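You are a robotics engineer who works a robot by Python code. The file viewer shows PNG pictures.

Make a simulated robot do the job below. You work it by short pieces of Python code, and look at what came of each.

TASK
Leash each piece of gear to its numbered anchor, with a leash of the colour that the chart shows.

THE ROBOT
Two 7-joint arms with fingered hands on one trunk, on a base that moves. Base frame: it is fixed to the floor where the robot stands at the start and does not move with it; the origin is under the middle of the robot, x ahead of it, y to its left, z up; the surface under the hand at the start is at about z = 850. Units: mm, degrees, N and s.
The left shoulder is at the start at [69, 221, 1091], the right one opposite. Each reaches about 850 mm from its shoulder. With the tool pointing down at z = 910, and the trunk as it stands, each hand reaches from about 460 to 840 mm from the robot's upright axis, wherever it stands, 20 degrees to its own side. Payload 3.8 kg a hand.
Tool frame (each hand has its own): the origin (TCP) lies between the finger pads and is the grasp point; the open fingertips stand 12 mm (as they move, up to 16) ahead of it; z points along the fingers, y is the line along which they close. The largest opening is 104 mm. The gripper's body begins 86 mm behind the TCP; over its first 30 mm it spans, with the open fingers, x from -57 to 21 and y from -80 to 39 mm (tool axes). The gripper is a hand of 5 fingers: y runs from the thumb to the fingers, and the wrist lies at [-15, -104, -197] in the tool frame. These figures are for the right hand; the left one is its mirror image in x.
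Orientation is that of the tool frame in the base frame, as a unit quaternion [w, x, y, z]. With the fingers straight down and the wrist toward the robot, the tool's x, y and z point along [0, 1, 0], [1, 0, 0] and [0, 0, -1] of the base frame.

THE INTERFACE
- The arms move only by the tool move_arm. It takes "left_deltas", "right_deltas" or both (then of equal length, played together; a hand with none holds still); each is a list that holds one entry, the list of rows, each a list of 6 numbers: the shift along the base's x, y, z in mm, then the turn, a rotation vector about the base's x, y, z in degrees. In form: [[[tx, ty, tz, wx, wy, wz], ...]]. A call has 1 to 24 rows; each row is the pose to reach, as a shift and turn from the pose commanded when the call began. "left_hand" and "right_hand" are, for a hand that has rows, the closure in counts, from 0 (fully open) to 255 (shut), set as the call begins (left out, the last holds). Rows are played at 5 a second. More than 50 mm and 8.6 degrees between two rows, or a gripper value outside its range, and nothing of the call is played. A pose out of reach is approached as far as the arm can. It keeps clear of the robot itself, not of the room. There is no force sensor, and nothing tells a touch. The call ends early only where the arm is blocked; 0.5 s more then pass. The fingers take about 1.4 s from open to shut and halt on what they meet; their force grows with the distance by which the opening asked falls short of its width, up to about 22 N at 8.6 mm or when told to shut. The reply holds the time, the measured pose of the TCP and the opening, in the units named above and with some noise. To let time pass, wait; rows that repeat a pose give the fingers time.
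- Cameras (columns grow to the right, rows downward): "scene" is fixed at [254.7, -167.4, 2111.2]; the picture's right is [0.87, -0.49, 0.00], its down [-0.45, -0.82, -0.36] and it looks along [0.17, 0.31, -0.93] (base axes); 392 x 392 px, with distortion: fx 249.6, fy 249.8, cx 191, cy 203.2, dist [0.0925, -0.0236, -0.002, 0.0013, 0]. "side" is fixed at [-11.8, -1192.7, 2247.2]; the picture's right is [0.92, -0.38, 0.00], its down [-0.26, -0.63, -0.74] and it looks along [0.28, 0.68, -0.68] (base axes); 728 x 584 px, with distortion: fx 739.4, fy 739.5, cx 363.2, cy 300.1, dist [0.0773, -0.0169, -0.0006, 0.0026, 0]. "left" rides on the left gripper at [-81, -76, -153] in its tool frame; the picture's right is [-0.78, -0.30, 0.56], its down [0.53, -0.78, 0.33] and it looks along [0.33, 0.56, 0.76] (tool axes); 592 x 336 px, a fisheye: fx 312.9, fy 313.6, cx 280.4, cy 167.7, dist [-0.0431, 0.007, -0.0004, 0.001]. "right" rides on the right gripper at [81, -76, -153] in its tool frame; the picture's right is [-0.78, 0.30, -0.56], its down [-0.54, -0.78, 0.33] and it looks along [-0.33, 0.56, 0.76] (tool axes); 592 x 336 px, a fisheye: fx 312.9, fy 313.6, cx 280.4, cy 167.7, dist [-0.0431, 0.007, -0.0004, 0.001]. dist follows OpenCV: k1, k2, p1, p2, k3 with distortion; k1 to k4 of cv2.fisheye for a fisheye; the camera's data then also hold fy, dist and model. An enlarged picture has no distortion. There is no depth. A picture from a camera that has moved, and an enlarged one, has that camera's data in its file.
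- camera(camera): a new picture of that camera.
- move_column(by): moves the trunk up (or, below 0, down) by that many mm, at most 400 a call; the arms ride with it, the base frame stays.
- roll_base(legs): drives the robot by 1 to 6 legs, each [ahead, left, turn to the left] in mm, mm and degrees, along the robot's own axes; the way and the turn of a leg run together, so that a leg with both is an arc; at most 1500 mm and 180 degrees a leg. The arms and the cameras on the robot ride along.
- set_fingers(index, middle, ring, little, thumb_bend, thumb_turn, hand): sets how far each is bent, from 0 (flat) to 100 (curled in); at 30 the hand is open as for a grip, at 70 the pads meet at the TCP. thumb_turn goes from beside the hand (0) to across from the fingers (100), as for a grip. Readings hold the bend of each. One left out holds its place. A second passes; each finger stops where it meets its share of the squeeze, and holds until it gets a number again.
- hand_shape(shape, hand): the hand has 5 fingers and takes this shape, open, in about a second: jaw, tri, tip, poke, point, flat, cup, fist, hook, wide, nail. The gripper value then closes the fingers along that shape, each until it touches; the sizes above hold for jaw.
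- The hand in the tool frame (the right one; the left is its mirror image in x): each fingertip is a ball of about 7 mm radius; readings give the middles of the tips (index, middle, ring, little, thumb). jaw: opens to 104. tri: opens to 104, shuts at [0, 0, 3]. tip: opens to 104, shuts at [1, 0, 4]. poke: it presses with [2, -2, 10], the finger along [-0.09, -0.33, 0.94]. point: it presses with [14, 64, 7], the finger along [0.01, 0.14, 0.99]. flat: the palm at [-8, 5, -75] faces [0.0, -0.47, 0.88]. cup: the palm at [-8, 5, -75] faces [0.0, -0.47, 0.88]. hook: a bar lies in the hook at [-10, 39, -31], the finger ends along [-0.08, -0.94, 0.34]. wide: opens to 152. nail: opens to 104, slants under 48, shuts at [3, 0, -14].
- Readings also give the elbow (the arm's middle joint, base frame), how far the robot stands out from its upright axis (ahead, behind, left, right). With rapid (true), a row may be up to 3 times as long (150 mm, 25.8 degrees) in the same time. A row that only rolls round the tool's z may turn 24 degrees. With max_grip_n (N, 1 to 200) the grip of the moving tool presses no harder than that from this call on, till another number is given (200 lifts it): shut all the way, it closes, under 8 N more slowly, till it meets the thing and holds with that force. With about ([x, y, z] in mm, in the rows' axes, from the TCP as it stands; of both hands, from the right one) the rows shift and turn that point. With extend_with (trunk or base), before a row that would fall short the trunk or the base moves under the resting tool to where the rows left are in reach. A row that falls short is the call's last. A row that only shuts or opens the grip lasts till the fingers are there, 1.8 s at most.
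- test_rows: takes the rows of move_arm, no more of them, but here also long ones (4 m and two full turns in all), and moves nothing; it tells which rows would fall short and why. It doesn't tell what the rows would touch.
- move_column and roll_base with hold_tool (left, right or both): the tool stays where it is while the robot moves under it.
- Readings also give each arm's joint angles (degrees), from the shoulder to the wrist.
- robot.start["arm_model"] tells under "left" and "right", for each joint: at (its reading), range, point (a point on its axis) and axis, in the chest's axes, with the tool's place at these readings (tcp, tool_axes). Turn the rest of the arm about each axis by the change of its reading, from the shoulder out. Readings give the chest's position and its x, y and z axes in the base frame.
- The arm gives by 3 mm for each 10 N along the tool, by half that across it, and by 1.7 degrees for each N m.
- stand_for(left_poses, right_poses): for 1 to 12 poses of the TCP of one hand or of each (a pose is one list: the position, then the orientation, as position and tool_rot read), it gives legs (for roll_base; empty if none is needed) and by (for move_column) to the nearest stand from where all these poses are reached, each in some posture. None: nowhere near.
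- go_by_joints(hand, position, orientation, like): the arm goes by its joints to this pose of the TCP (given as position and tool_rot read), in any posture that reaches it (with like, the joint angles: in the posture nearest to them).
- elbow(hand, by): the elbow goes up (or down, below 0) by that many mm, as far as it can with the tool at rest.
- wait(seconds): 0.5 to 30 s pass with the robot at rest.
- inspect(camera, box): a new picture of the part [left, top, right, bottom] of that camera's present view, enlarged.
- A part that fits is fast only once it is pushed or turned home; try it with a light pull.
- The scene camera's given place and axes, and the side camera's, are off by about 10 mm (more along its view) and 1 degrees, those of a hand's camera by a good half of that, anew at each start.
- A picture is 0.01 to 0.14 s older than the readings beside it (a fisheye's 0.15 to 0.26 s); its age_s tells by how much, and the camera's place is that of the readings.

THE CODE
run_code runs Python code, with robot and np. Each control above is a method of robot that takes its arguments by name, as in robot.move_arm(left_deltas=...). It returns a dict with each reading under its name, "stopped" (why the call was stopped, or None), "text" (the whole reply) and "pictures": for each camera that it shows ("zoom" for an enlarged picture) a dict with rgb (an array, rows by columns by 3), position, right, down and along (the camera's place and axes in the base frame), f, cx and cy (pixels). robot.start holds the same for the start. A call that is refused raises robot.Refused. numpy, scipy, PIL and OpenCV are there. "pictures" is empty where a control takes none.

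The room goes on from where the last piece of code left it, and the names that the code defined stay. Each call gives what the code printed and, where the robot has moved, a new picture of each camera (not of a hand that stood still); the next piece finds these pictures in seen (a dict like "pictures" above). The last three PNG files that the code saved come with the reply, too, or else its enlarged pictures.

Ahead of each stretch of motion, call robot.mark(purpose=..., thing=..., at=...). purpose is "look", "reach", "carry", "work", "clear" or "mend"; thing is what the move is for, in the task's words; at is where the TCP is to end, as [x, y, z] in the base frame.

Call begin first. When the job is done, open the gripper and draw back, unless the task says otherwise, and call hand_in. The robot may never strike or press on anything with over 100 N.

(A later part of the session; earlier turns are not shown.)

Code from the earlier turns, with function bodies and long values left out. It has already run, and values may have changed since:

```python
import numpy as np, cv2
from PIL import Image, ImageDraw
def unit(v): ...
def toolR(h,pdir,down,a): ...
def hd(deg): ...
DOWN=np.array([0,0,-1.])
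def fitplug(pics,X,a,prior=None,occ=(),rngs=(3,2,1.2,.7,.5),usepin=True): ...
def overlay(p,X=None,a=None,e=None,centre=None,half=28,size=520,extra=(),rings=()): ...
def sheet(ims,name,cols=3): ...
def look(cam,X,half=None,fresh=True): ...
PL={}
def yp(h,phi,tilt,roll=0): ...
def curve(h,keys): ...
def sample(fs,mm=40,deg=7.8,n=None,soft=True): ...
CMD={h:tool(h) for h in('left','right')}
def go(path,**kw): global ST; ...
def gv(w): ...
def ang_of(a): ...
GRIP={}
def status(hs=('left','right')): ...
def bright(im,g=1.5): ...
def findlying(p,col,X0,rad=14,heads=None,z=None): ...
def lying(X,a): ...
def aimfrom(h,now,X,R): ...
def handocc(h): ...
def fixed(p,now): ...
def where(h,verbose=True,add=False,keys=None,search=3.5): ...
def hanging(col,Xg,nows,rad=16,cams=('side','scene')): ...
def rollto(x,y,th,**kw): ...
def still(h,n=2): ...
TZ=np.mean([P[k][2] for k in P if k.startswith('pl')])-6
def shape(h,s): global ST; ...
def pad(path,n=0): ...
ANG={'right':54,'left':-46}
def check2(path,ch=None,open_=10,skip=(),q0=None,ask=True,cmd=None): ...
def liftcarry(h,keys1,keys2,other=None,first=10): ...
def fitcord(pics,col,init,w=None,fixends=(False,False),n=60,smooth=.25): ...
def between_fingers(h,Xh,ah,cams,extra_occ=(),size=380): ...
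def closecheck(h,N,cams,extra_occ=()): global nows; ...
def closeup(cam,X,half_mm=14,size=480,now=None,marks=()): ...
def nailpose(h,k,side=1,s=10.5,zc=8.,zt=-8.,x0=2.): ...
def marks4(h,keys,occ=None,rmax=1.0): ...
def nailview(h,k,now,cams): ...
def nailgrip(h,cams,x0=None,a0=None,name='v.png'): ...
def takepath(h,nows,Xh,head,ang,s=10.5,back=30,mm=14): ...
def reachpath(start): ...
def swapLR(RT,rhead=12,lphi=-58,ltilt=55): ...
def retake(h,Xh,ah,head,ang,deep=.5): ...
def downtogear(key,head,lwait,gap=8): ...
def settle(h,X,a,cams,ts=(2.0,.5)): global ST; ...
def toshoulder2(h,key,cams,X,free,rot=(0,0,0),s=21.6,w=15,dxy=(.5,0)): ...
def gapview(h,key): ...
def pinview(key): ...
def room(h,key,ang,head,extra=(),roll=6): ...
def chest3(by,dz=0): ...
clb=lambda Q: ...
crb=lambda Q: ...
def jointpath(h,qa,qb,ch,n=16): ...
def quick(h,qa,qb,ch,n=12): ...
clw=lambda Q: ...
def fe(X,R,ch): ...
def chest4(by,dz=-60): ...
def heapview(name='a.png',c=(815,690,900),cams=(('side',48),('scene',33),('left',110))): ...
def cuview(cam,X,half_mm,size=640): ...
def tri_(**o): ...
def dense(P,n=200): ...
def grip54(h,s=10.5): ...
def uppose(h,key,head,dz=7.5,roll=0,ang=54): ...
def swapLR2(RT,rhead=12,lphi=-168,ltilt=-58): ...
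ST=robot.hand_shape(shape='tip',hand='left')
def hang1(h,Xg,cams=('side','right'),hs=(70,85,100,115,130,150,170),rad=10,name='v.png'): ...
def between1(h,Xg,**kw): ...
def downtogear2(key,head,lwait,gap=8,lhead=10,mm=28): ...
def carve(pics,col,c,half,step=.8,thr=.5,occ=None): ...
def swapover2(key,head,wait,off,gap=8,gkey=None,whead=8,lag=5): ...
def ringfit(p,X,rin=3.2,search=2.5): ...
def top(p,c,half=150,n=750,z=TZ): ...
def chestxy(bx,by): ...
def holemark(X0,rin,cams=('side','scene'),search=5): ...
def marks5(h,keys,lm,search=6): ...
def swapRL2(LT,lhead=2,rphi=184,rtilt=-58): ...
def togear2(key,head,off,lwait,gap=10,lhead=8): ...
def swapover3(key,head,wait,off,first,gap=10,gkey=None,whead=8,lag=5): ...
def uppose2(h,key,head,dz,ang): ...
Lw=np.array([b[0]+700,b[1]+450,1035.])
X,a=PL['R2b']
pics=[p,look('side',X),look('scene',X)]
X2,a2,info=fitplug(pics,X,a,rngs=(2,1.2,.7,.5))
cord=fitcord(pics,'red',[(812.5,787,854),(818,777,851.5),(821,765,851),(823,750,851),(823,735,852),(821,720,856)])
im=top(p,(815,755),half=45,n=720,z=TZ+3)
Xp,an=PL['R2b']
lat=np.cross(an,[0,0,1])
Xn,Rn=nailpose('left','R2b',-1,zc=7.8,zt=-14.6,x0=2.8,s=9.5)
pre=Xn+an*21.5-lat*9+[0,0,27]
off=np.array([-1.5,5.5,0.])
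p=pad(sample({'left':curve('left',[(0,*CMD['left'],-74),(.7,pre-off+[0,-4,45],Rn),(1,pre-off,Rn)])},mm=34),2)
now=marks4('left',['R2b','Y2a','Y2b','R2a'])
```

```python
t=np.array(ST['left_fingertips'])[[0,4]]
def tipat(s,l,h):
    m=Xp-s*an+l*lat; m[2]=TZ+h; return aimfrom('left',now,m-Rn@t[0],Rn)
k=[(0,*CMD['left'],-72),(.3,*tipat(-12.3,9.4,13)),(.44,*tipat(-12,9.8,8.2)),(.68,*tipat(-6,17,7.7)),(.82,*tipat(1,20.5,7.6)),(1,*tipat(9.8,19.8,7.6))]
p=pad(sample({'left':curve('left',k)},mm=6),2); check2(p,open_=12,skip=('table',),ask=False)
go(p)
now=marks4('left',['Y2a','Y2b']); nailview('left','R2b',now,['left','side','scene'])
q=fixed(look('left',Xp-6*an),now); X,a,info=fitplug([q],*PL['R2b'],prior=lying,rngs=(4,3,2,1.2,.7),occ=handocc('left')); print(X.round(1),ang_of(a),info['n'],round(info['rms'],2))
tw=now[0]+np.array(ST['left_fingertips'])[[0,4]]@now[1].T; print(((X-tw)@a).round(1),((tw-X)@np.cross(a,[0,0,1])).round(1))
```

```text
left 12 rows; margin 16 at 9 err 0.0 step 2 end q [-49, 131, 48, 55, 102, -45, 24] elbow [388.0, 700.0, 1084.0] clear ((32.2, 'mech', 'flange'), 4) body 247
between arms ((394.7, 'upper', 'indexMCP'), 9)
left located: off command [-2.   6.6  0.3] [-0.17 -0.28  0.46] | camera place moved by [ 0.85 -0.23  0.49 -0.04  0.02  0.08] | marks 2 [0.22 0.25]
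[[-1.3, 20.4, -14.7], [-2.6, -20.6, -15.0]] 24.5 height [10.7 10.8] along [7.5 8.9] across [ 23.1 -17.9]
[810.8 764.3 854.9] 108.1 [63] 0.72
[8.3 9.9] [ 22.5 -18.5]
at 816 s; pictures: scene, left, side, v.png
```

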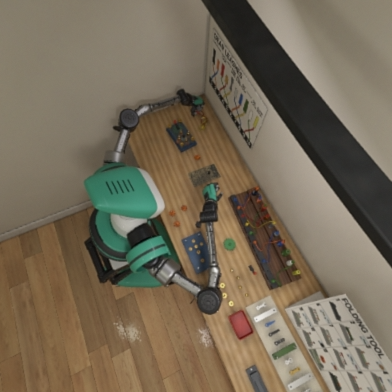

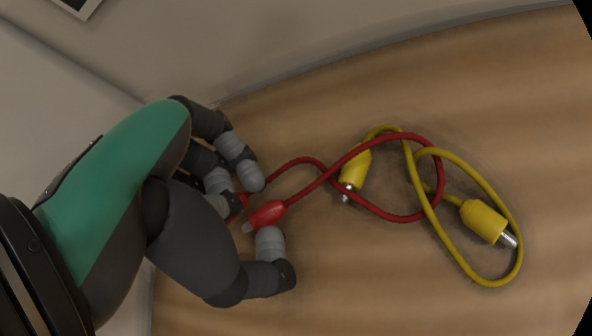

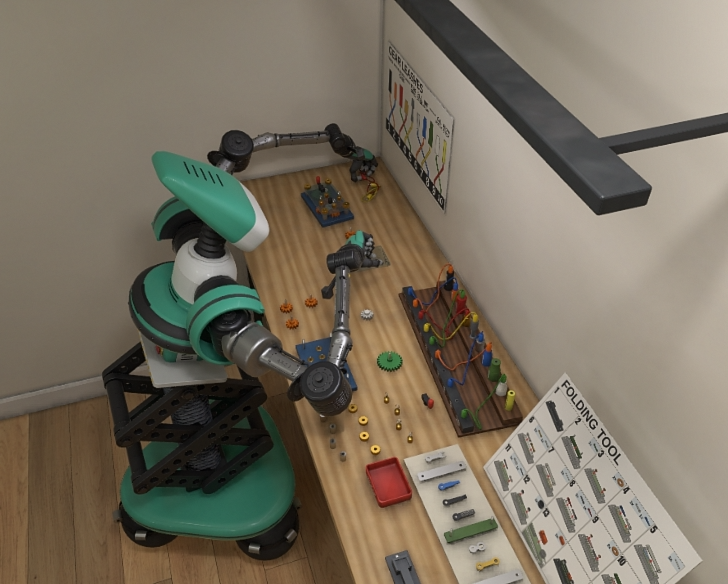

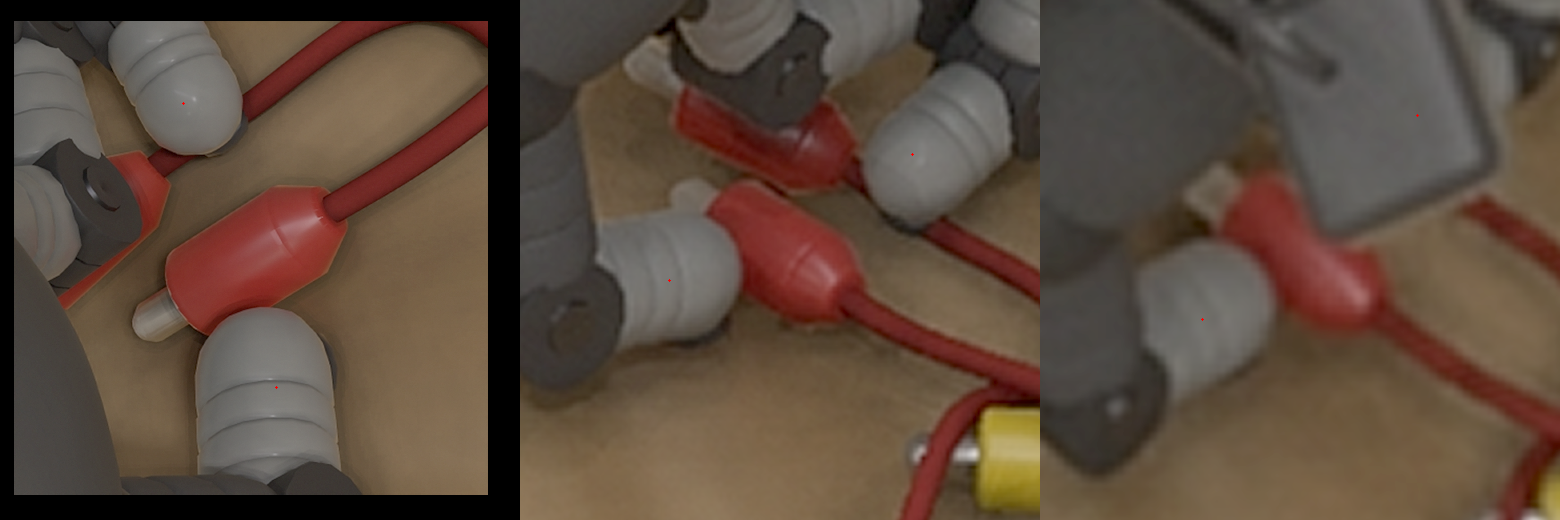

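```python
robot.mark(purpose='mend',thing='red leash, other strand aside',at=[813,757,848])
X0,R0=CMD['left']
go({'left':[(X0+lat*d+[0,0,z],R0) for d,z in((1.5,.6),(4,1.),(7,1.),(8,1.),(8,1.))]},left_hand=gv(38))
go({'left':[(X0+lat*d-an*s+[0,0,z],R0) for d,s,z in((8,0,6),(7.5,0,11),(3,.5,12),(-2,1,11),(-3.5,1.2,10),(-3.5,1.2,10))]})
now=marks4('left',['Y2a','Y2b']); nailview('left','R2b',now,['left','side'])
```

```text
left located: off command [-0.3  7.4  0.6] [-0.16 -0.3   0.46] | camera place moved by [ 1.76  1.4   1.23 -0.02  0.02  0.1 ] | marks 1 [0.41]
[[-2.2, 26.0, -13.9], [-0.8, -27.6, -15.3]] 37.8 height [20.2 21.4] along [9.4 8.2] across [ 27.1 -26.5]
at 819 s; pictures: scene, left, side, v.png
```

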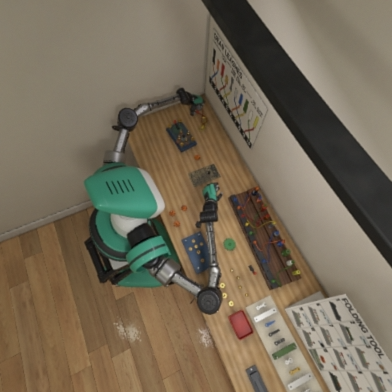

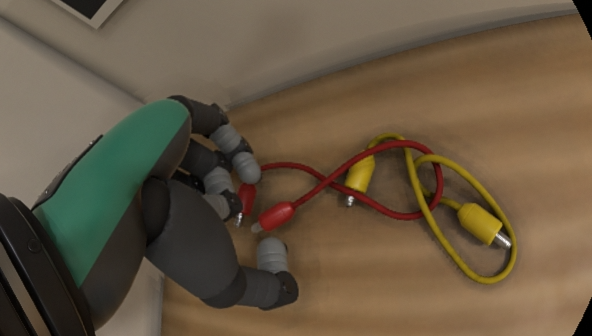

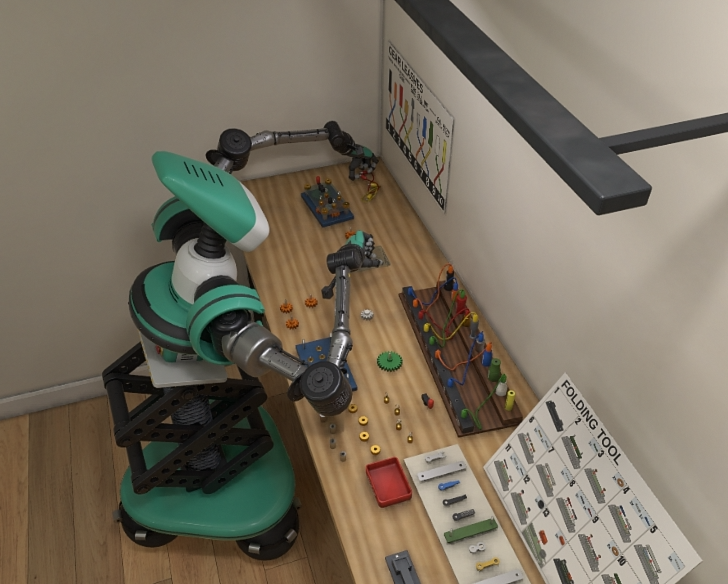

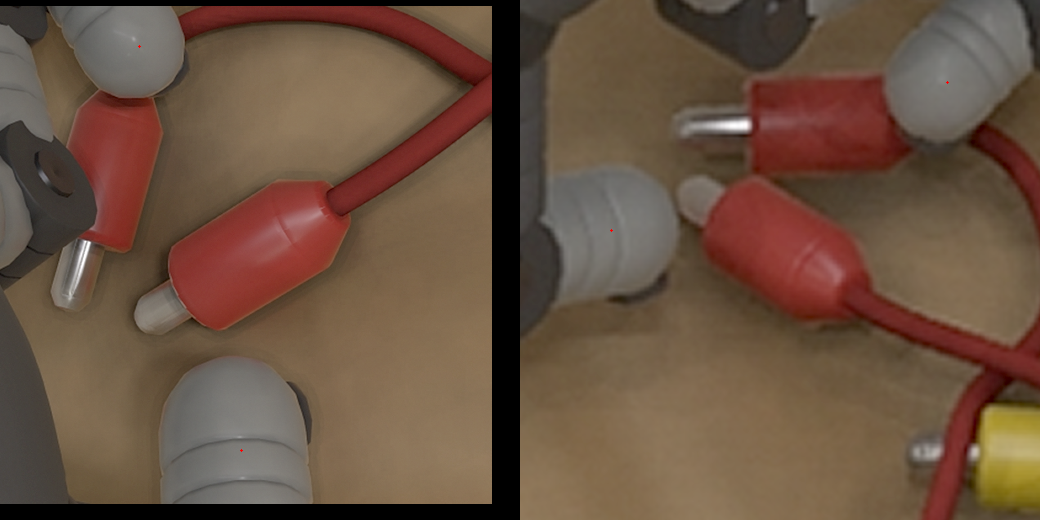

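```python
q=fixed(look('left',Xp-2*an+8*lat),now); ps_=look('side',Xp); occ=handocc('left')
X,a,s=findlying(ps_,'red',(817,780),rad=10,heads=range(135,185,4)); Xa,aa,info=fitplug([q,ps_],X,a,prior=lying,rngs=(3,2,1.2,.7),occ=occ); PL['R2a']=(Xa,unit(aa*[1,1,0])); print('R2a',Xa.round(1),ang_of(aa),info['n'],round(info['rms'],2))
Xb,ab,info=fitplug([q,ps_],*PL['R2b'],prior=lying,rngs=(3,2,1.2,.7),occ=occ); print('R2b',Xb.round(1),ang_of(ab),info['n'],round(info['rms'],2))
sheet([bright(overlay(p_,Xa,aa,half=36,size=420)) for p_ in(q,ps_)],'v.png',2)
def seg(A,B,n=12): return np.linspace(0,1,n)[:,None]*(np.array(B,float)-A)+A
def fingers(h,o=12):
    o/=2; S=[]
    for A,B,r in(((2.3,13+o,-14.5),(4,24+o,-17.5),7.5),((4,24+o,-17.5),(8,37+o*.5,-31),8.5),((-8,31,-28),(-8,10,-23),8.3),((-8,10,-23),(-9,-5,-42),7.5),((-27,30,-33),(-26,8,-31),8.5),((2.5,-13-o,-15),(2.5,-30-o,-17),8)):
        S+=[(p*[1 if h=='right' else -1,1,1],r) for p in seg(A,B)]
    return S
def plugdist(C,X,a):
    s=np.clip((X-C)@a,-10,21); rad=2.5 if s<0 else 6 if s<16 else 6-(s-16)*.6
    d=np.linalg.norm(C-(X-s*a))-rad; s2=np.clip(s,0,16); return min(d,np.linalg.norm(C-(X-s2*a))-6 if s>=0 else d)
for s_,l_ in((9.5,0),(9.5,-3),(11.5,0),(11.5,-3),(12.5,-3)):
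    m=Xb-s_*an+l_*lat; m[2]=TZ+7.6; T=m-Rn@[-2.4,0,-14.7]; d=[plugdist(T+Rn@c,Xa,aa)-r for c,r in fingers('left',8)]; print(s_,l_,np.round(np.array(d).reshape(6,-1).min(1),1))
```

```text
R2a [821.3 782.6 855.2] 162.4 [36, 33] 0.66
R2b [811.6 763.9 854.9] 107.9 [71, 63] 0.54
9.5 0 [ 3.2  2.5  0.3  3.6  5.4 28. ]
9.5 -3 [ 3.8  2.8  1.   5.1  6.  29.9]
11.5 0 [ 5.1  4.5  1.1  5.   4.4 29.6]
11.5 -3 [ 5.7  4.7  1.7  6.5  5.  31.4]
12.5 -3 [ 6.6  5.7  2.1  7.2  4.4 32.2]
at 819 s; pictures: v.png
```

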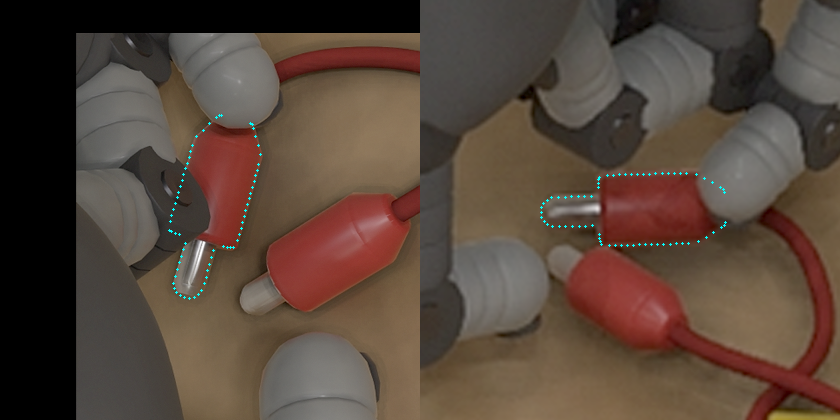

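```python
robot.mark(purpose='reach',thing='red leash plug',at=[813,756,842])
m=Xb-10.5*an-1.2*lat; m[2]=TZ+7.6; Xc,Rc=aimfrom('left',now,m-Rn@[-2.3,-1.0,-14.7],Rn); X0=CMD['left'][0]; print((Xc-X0).round(1))
ps=[(np.r_[(X0+(Xc-X0)*u)[:2],X0[2]+(Xc[2]-X0[2])*v],Rc) for u,v in((.4,0),(.8,.05),(1,.3),(1,.62),(1,.88),(1,1),(1,1),(1,1))]
go({'left':ps},left_hand=gv(22))
now=marks4('left',['Y2a','Y2b']); nailview('left','R2b',now,['left','side'])
q=fixed(look('left',Xp-6*an),now); X,a,info=fitplug([q],*PL['R2b'],prior=lying,rngs=(4,3,2,1.2,.7),occ=handocc('left')); print(X.round(1),ang_of(a),info['n'],round(info['rms'],2))
tw=now[0]+np.array(ST['left_fingertips'])[[0,4]]@now[1].T; print(((X-tw)@a).round(1),((tw-X)@np.cross(a,[0,0,1])).round(1))
```

```text
[  0.1  -0.6 -13.3]
left located: off command [-2.5  6.6  1.3] [-0.2  -0.19  0.16] | camera place moved by [ 0.83  0.25  0.44 -0.1   0.02  0.05] | marks 1 [0.13]
[[-2.7, 17.4, -14.0], [-1.9, -19.6, -14.7]] 21.9 height [7.6 8.3] along [10.7  9.7] across [ 16.1 -20.9]
[811.8 764.9 854.9] 108.4 [61] 0.59
[11.9 10.8] [ 14.3 -22.7]
at 820 s; pictures: scene, left, side, v.png
```

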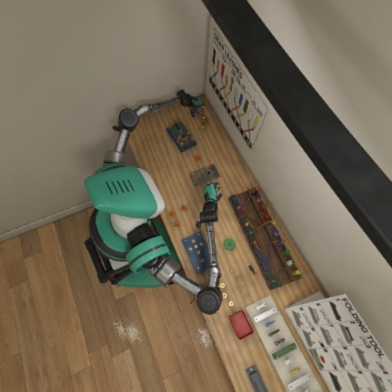

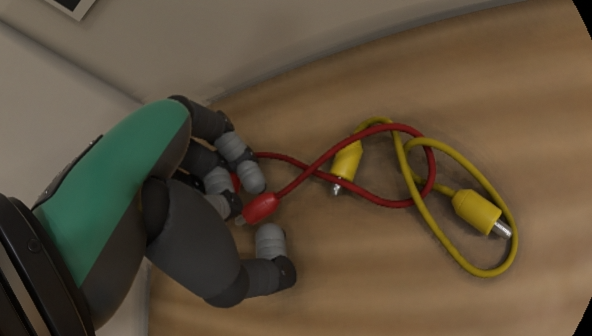

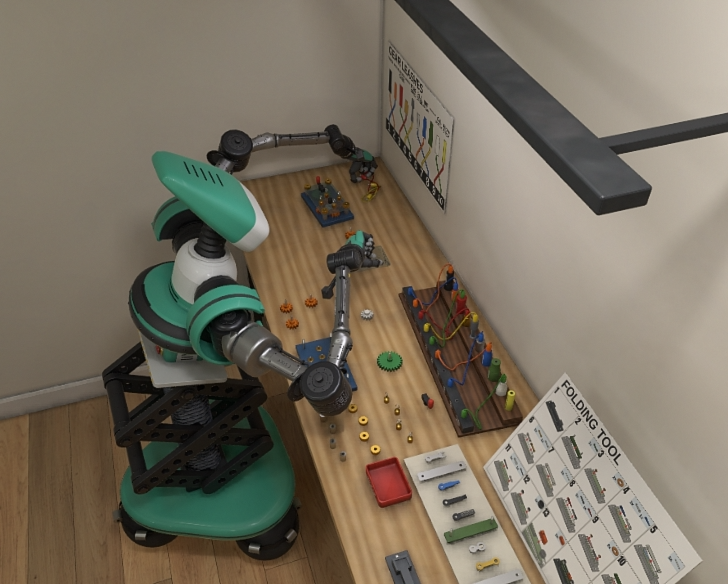

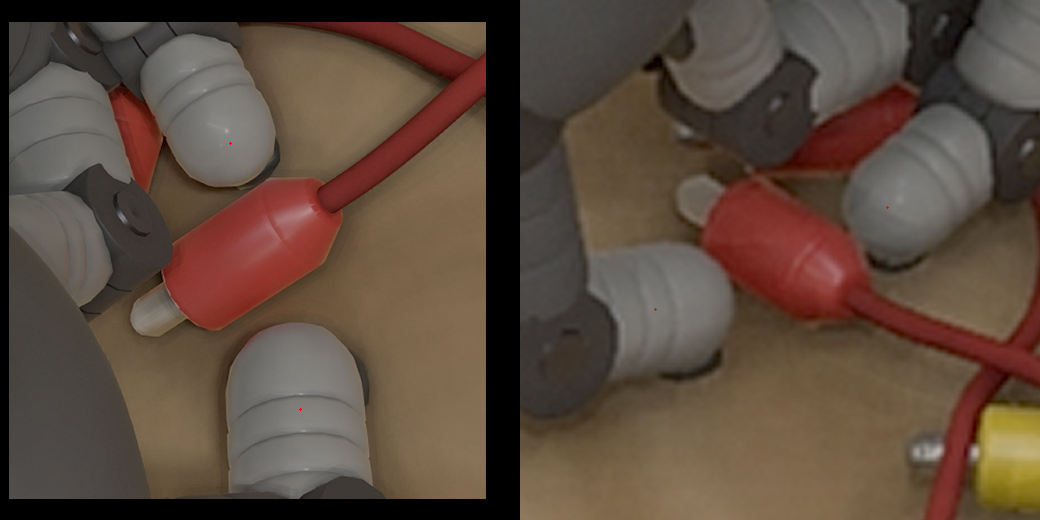

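```python
GRIP['left']=((Xp-now[0])@now[1]+[0,-3,0],an@now[1])
go({'left':still('left',1)},left_hand=255,max_grip_n=6); print(ST['left_fingertips'][::4],ST['left_grip_width'])
robot.mark(purpose='carry',thing='red leash',at=[790,620,1210])
X0,R0=CMD['left']; go({'left':[(X0+[0,0,z],R0) for z in(0,.3,1,4,11,19,26,28)]})
print(ST['left_fingertips'][::4],ST['left_grip_width']); X,a=nailgrip('left',['left','side'])
```

```text
[[-4.7, 9.7, -14.4], [-2.4, -14.9, -16.4]] 10.6
[[-3.9, 9.1, -14.8], [-3.1, -13.5, -16.1]] 7.4
nail grip: s 12.0 axis off the tips [-0.3  2.3  2.3] dir [1.   0.08 0.04] [44, 34] 0.78 apart 22.6
at 823 s; pictures: scene, left, side, v.png
```

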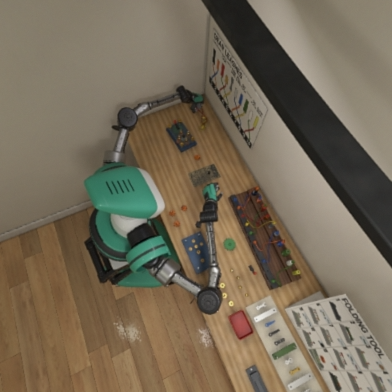

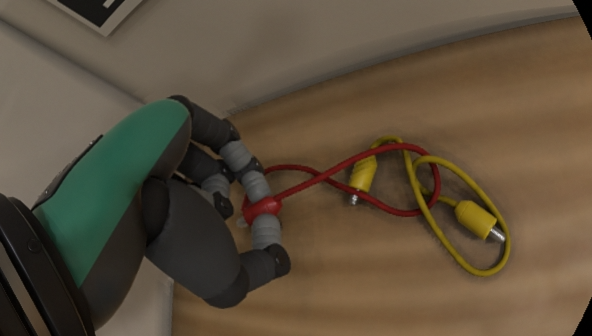

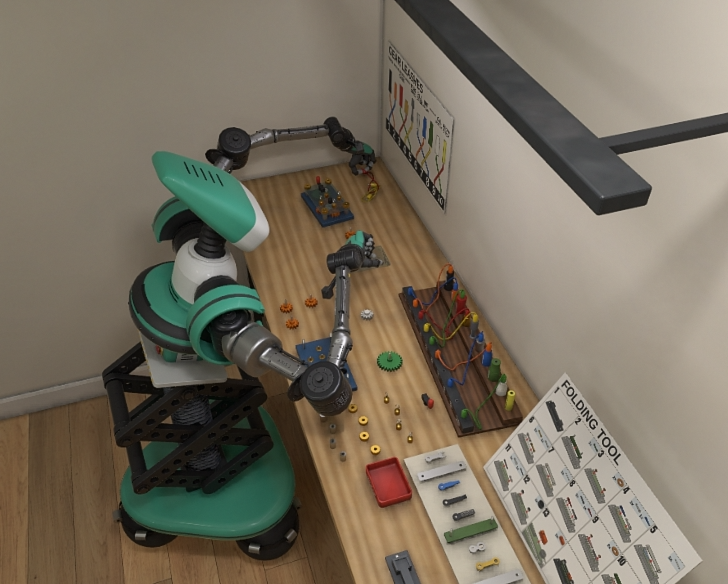

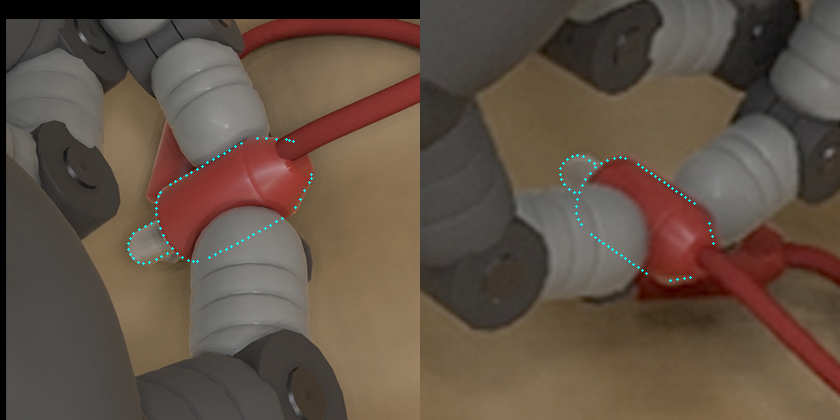

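```python
X0=CMD['left'][0]
k=[(0,*CMD['left'],-72),(.25,np.array([828,712,912.]),(-72,2)),(.5,np.array([836,655,955.]),(-70,10)),(.75,np.array([830,635,1015.]),(-66,20)),(1,np.array([820,640,1075.]),(-62,28))]
p=sample({'left':curve('left',k)},mm=22); check2(p,open_=0)
go(p); print(ST['left_grip_width'])
sheet([closeup(cam,np.array((812,685,885),float),half_mm=100 if cam!='left' else 80,size=640) for cam in('side','scene','left')],'a.png',3)
```

```text
left 13 rows; margin 12 at 5 err 0.0 step 3 end q [-37, 131, 70, 58, 102, -63, 45] elbow [368.0, 697.0, 1133.0] clear ((28.5, 'back wall', 'indexPIP'), 6) body 223
between arms ((380.3, 'cam', 'litPIP'), 6)
robot: every row is in reach
7.4
at 827 s; pictures: scene, left, side, a.png
```

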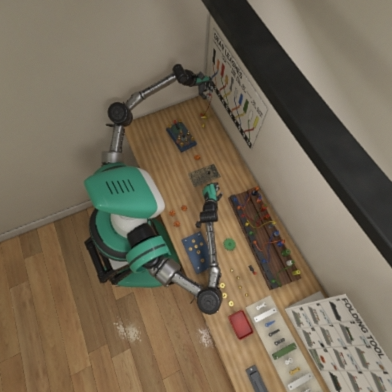

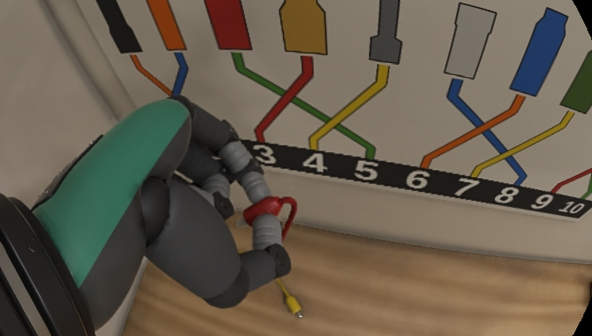

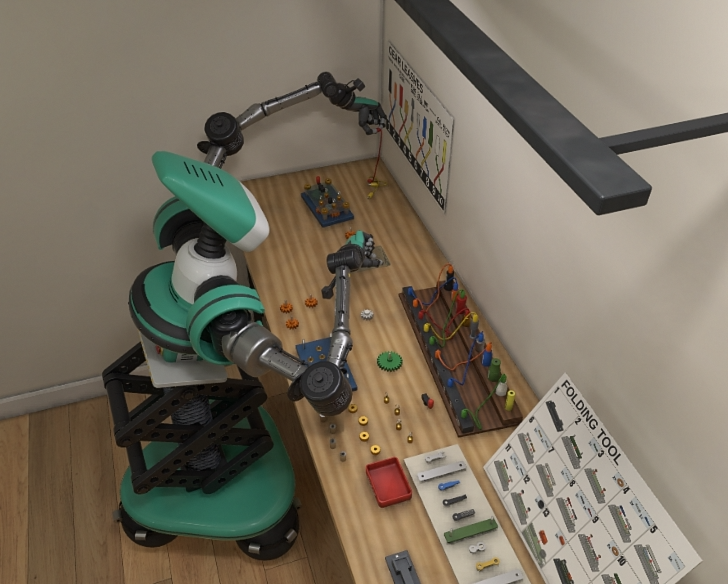

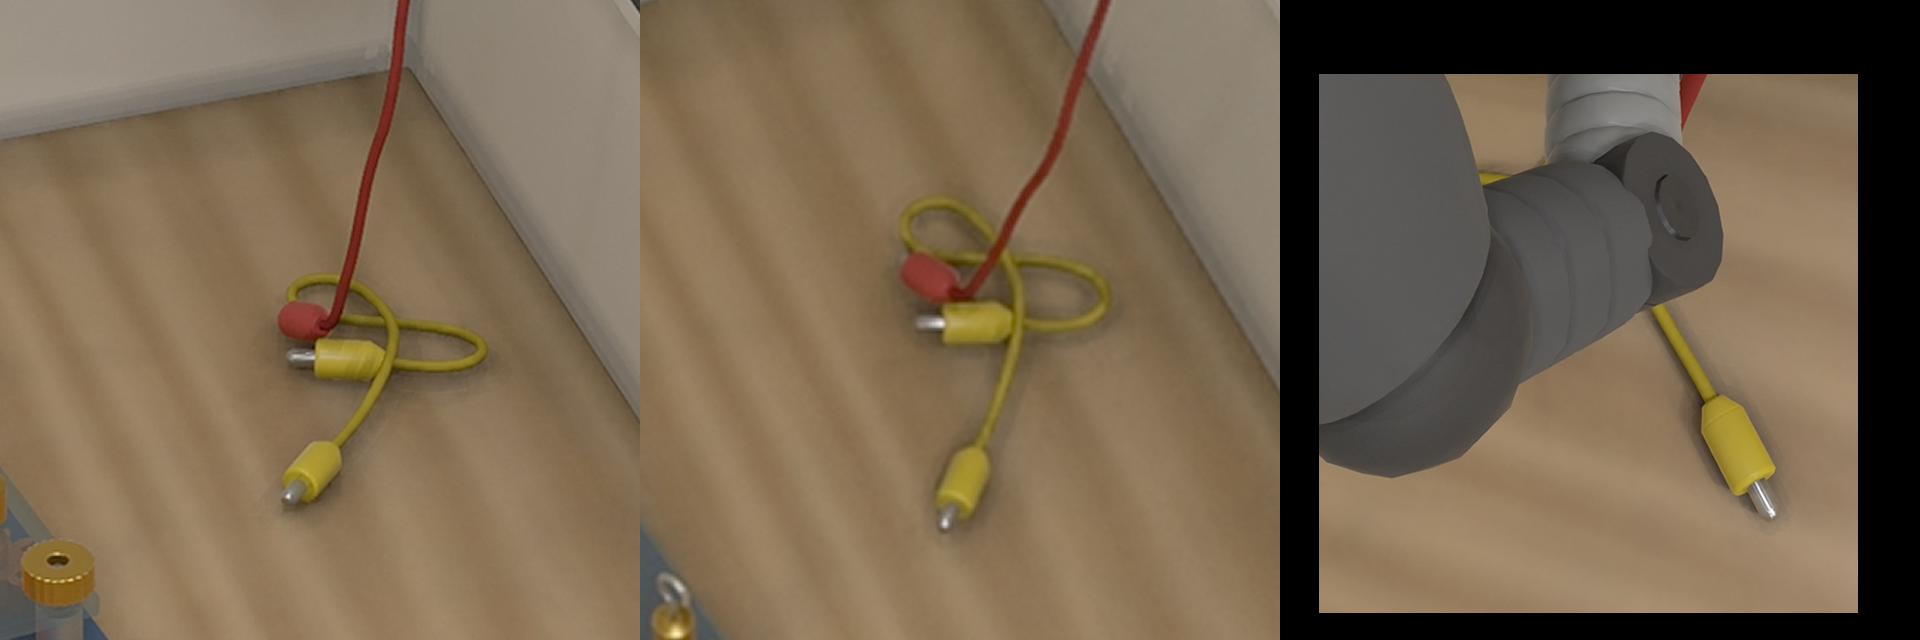

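```python
b=ST['robot x, y, heading']; Xe=np.array([b[0]+590,b[1]+150,1230.])
k1=[(0,*CMD['left'],-62),(.6,np.array([815,668,1108.]),(-60,33)),(1,np.array([812,672,1140.]),(-59,36))]
k2=[(.45,np.array([770,590,1205.]),(-56,42)),(1,Xe,(-53,45))]
pa,pb=liftcarry('left',k1,k2,first=14)
c4=chest4(-420)
for rel in((590,150),(590,180)):
    x,y=41+rel[0],-420+rel[1]; print(rel,fe((x,y,1230),yp('left',-53,45),c4),fe((x+10,y,975),yp('left',-58,55),c4),fe((x+10,y,980),toolR('left',DOWN,hd(-35),-45),c4))
```

```text
4 15
left 19 rows; margin 14 at 17 err 0.0 step 7 end q [-9, 133, 69, 94, 98, -71, 100] elbow [298.0, 688.0, 1210.0] clear ((50.7, 'back wall', 'indexPIP'), 0) body 82
between arms ((255.8, 'thumbtip', 'litMCP'), 18)
robot: every row is in reach
(590, 150) (16, [-26, 131, 90, 94, 87, -80, 101]) (17, [-7, 125, 27, 127, 46, -31, 149]) (19, [-41, 126, 72, 125, 54, -79, 145])
(590, 180) (19, [-26, 128, 90, 94, 88, -80, 97]) (18, [-1, 123, 19, 126, 48, -26, 145]) (18, [-42, 120, 74, 126, 53, -78, 141])
at 827 s; pictures: scene, side
```

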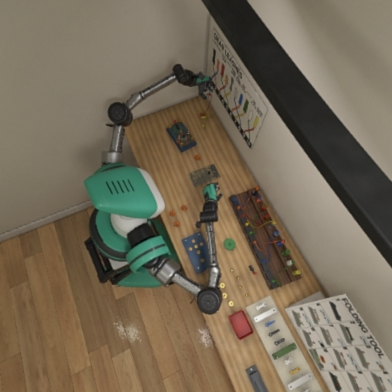

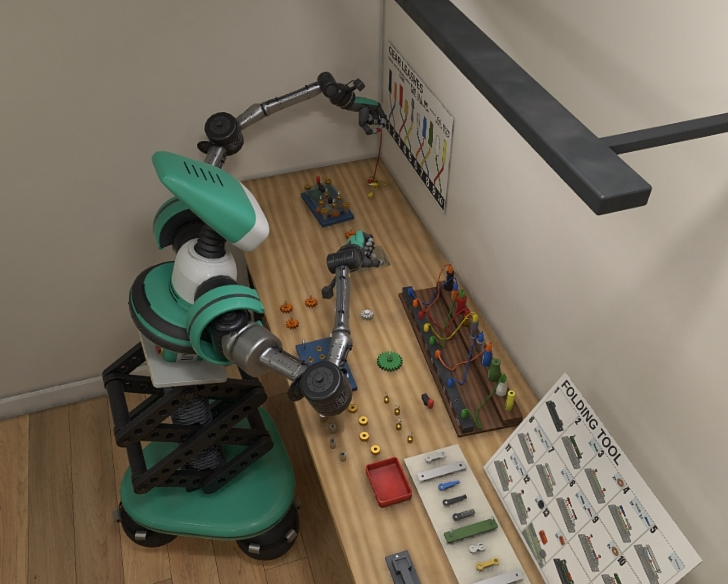

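```python
ok=go({'left':pa['left']+pb['left']}); print(ST['left_grip_width'])
p=look('side',np.array([740,560,1000.]),half=110); bright(Image.fromarray(p['rgb'])).save('a.png')
```

```text
6.6
at 831 s; pictures: scene, left, side, a.png
```

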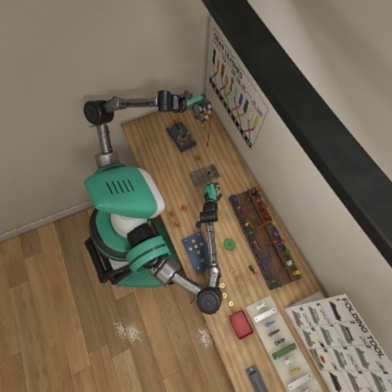

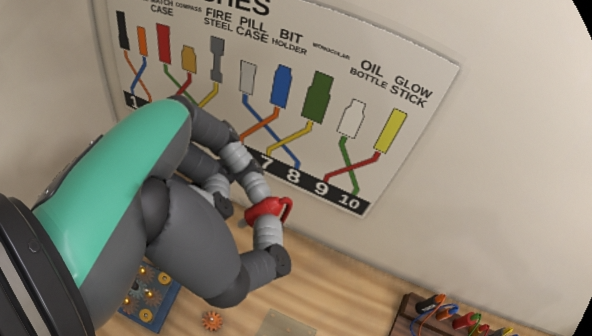

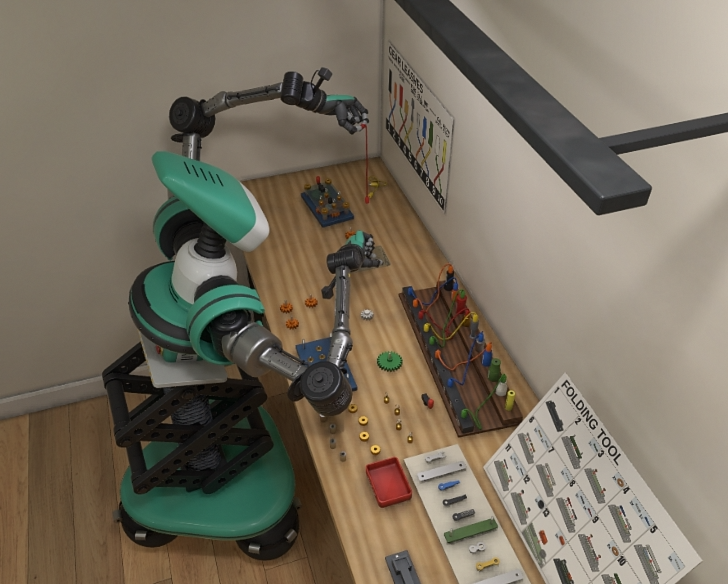

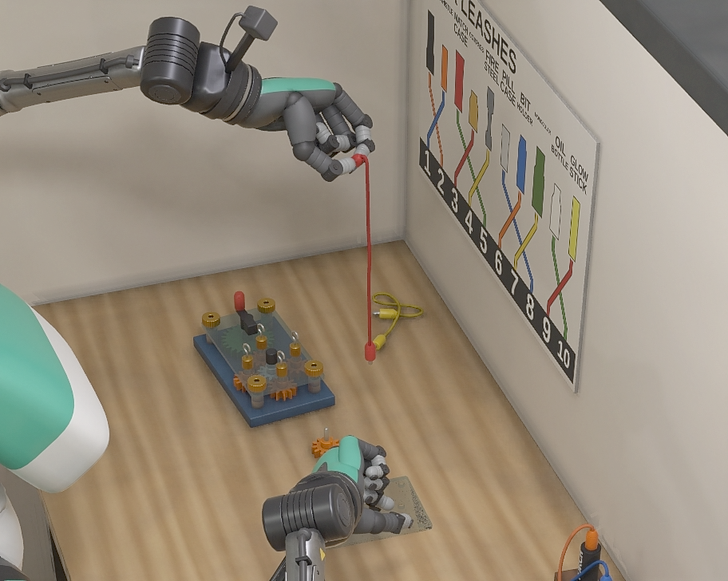

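```python
rollto(40,-402,0); status()
nows={k:where(k,search=8) for k in('left','right')}
Xh,ah,pics=hanging('red',nows['left'][0]+[4,-6,-248],nows,rad=24); print(nows['left'][0].round(1))
sheet([bright(overlay(p,Xh,ah,half=40,size=420)) for p in pics],'v.png',4)
```

```text
base [41.7, -406.8, -0.1] stopped None
left cmd [ 630.1 -250.6 1230. ] read off [ 4.5  0.  -0.2] [ 0.2 -0.2 -0.3] cam off [ 2.6  1.4 -0.9] [ 0.2 -0.  -0.4] w 6.9 q [-1, 135, 58, 94, 104, -66, 99] elbow [235, 2, 1227]
right cmd [ 562.4 -486.7  990. ] read off [5.6 0.2 4.2] [-0.6 -0.1 -0.8] cam off [6.6 1.2 4.3] [-0.5 -0.2 -0.7] w 19.4 q [109, 68, -71, 132, 84, -46, -44] elbow [275, -884, 1029]
left located: off command [ 3.4  1.1 -0.3] [ 0.22 -0.08 -0.34] | camera place moved by [ 0.75 -0.38  0.63  0.04 -0.03  0.1 ] | marks 2 [0.11 0.1 ]
right located: off command [5.8 0.6 3.7] [-0.58 -0.1  -0.67] | camera place moved by [-0.88 -0.36 -0.65 -0.06  0.11 -0.02] | marks 3 [0.06 0.07 0.03]
hanging [ 636.2 -249.8  982.9] [-0.012 -0.007 -1.   ] score 0.53 ['side', 'scene', 'left', 'right'] [55, 3, 43, 68] 0.73 [0.03 0.04 0.05 0.06 0.11]
[ 633.5 -249.6 1229.7]
at 840 s; pictures: scene, right, left, side, v.png
```

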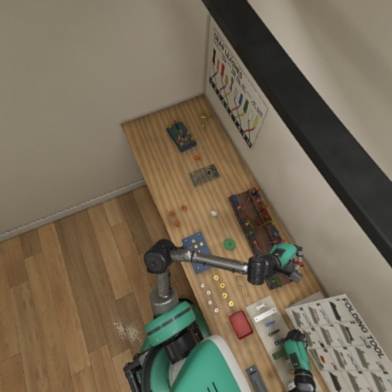

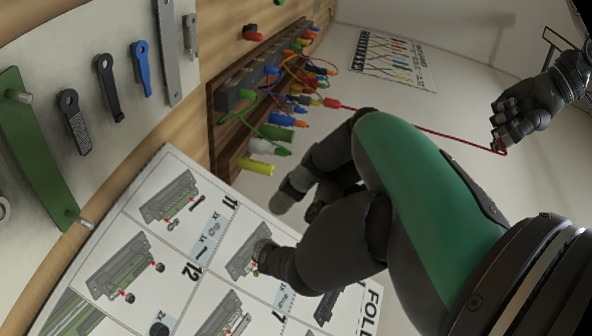

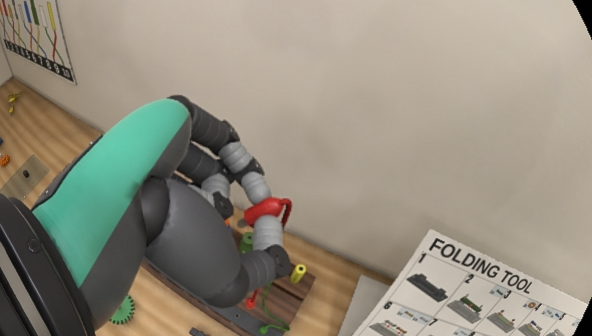

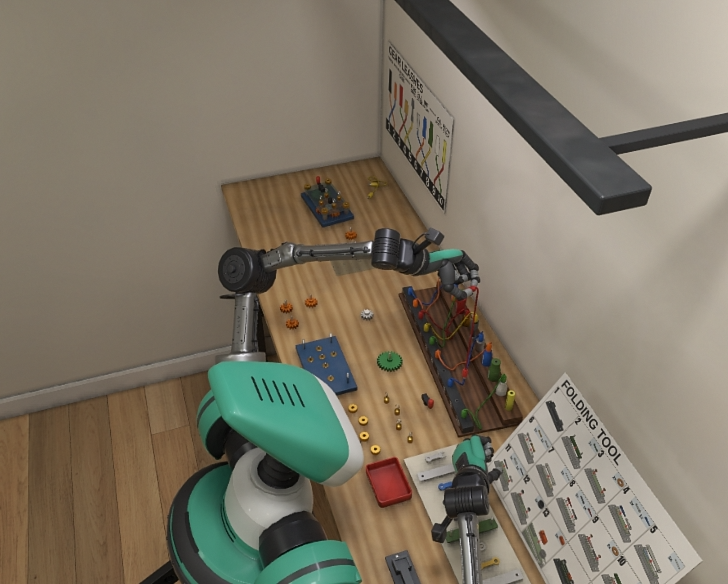

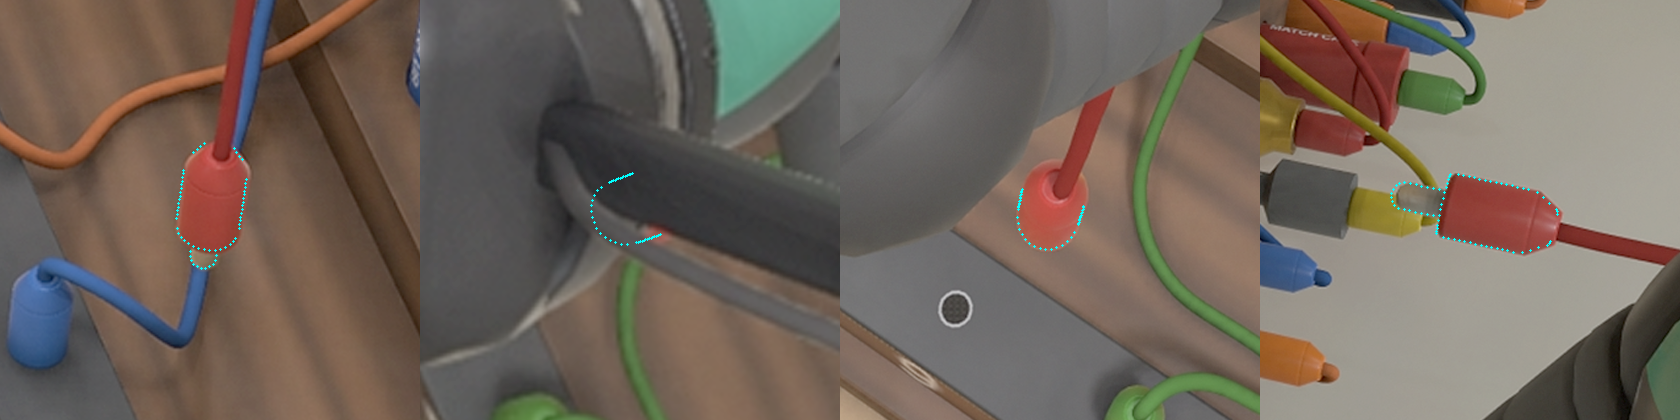

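```python
ANG['right']=54
Xc,Rc=takepath('right',nows,Xh,8,54)['right'][-1]
p=pad(sample({'right':curve('right',[(0,*CMD['right'],188),(.7,Xc+[-56,-42,2],Rc),(1,Xc-hd(8)*22,Rc)])},mm=28),1); check2(p,open_=15)
robot.mark(purpose='reach',thing='lower plug of the red leash',at=Xc.round(0).tolist())
go(p,right_hand=gv(27))
nows={k:where(k,search=5,verbose=False) for k in('left','right')}
Xh3,ah3,pics=hanging('red',Xh,nows,rad=14,cams=('side',)); print(nows['left'][0].round(1),nows['right'][0].round(1))
sheet([bright(overlay(p,Xh3,ah3,half=40,size=420)) for p in pics],'v.png',4)
```

```text
right 11 rows; margin 11 at 0 err 0.0 step 6 end q [113, 20, -79, 106, 58, -51, -20] elbow [425.0, -701.0, 1050.0] clear ((90.5, 'pA10', 'thumbIP'), 9) body 93
between arms ((132.9, 'thumbtip', 'palm'), 9)
robot: every row is in reach
hanging [ 635.7 -255.   983.7] [ 0.012 -0.003 -1.   ] score 0.64 ['side', 'left', 'right'] [56, 43, 48] 0.62 [0.04 0.03 0.05 0.08 0.11]
[ 633.7 -249.5 1230.1] [ 610.4 -254.7  994.2]
at 843 s; pictures: scene, right, side, v.png
```

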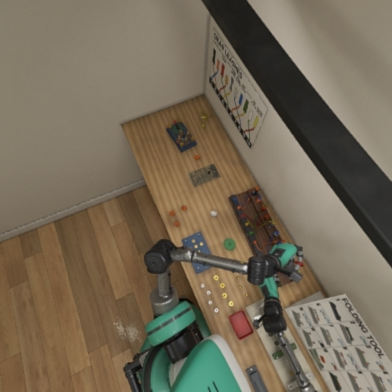

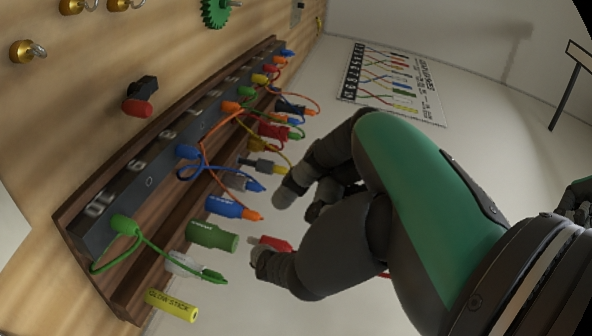

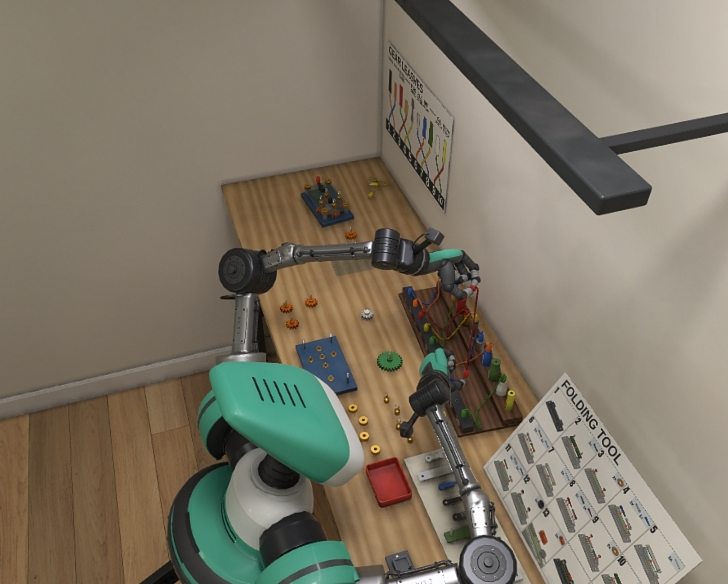

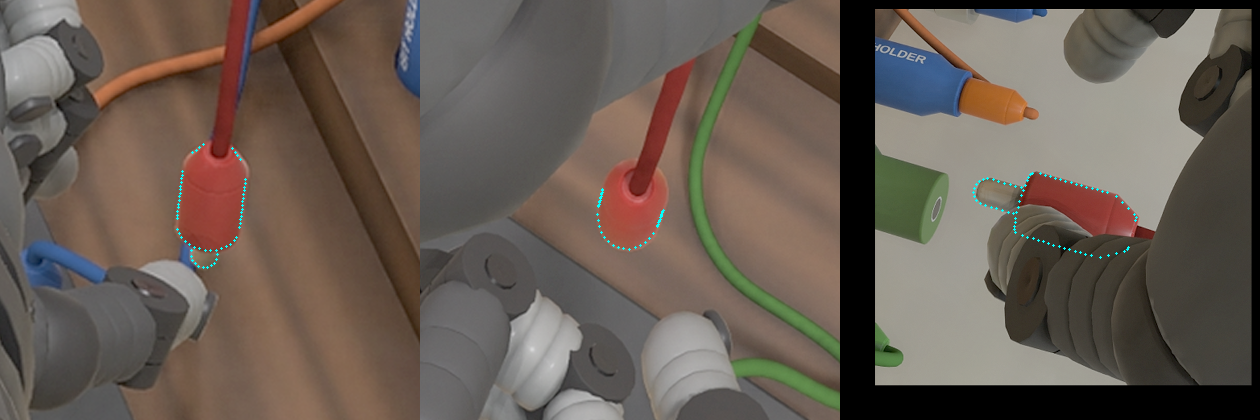

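```python
Xm=np.array([635.9,-253.6,983.5])
retake('right',Xm,DOWN,8,54,deep=-2)
nows={k:where(k,search=4,verbose=False) for k in('left','right')}
X,a,d,s=between_fingers('right',Xm,DOWN,['side','left','right'])
```

```text
[ 636.2 -254.6  983.6] [ 0.038  0.017 -0.999] [27, 1, 74] 0.59 s 10.8 delta 0.4 side 0.4 base [0.4 0.4 0. ] angle 51.8 0.7
at 845 s; pictures: scene, right, side, v.png
```

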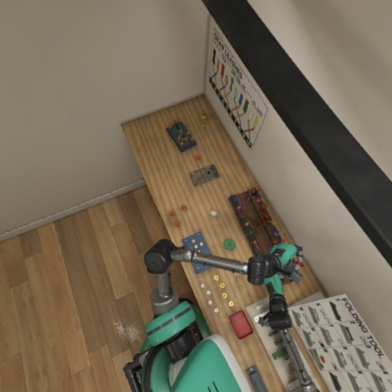

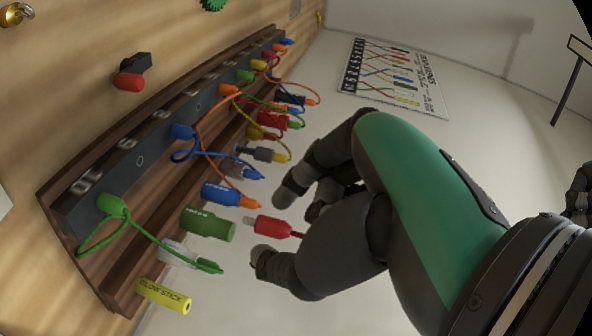

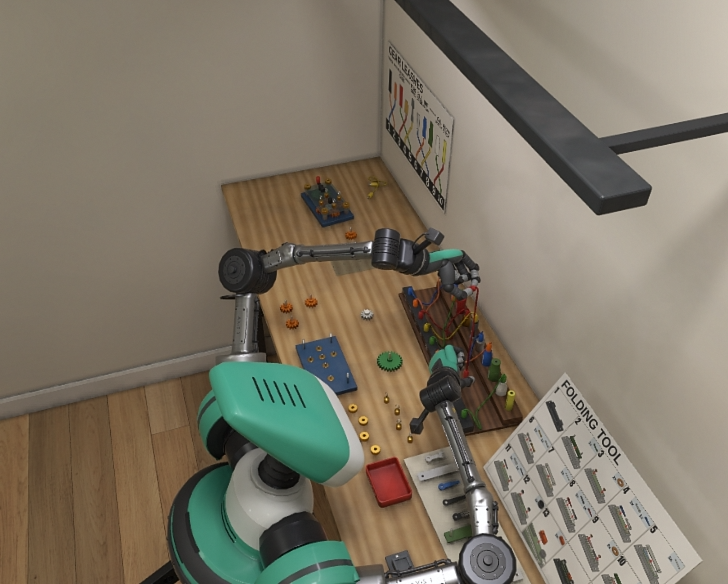

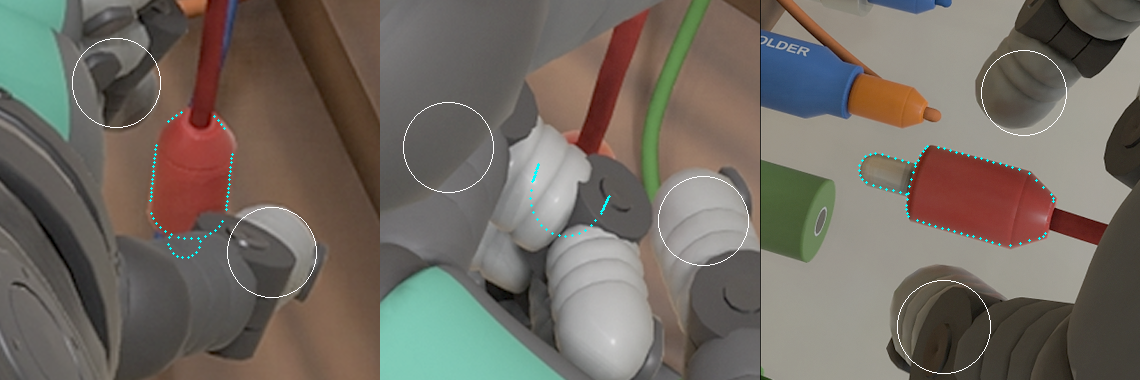

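```python
X,a=closecheck('right',6,['side','right'])
print(ST['left_grip_width'],ST['left_fingertips'][::4])
path,want=swapLR(np.array([622.,-252,1218])); print(want.round(1),path['left'][-1][0].round(1),GRIP['left'])
```

```text
right tips [[0.5, 8.9, 2.5], [0.6, -14.2, 3.2]] apart 23.1 w 9.9
right plug: face [ 8.63 -1.79  9.61] s 10.5 axis at [ 0.2 -1.3  3.4] angle 53.8 skew -2.6 | n [20, 63] rms 0.78 sd [0.11 0.08 0.05] bias [-0.1 -0. ]
delta -0.1
6.8 [[-3.9, 9.1, -14.8], [-3.2, -13.3, -14.5]]
left 16 rows; margin 13 at 0 err 0.0 step 9 end q [-22, 110, 47, 129, 52, -42, 132] elbow [238.0, 83.0, 1097.0] clear ((50.1, 'pA8', 'litPIP'), 13) body 90
right 16 rows; margin 30 at 15 err 0.0 step 5 end q [133, 7, -64, 71, 88, -65, -48] elbow [402.0, -636.0, 1154.0] clear ((90.0, 'pA10', 'thumbIP'), 0) body 82
between arms ((39.0, 'cam', 'indexPIP'), 10)
robot: every row is in reach
[232, 221, 209, 187, 168, 159, 157, 158, 167, 183, 204, 223, 238, 244, 244, 244]
[ 638.  -245.7  992.9] [ 636.9 -249.8  974.8] (array([  8.21652636,   1.07768746, -12.6767283 ]), array([0.99583306, 0.08164606, 0.04062568]))
at 846 s; pictures: scene, right, side, v.png
```

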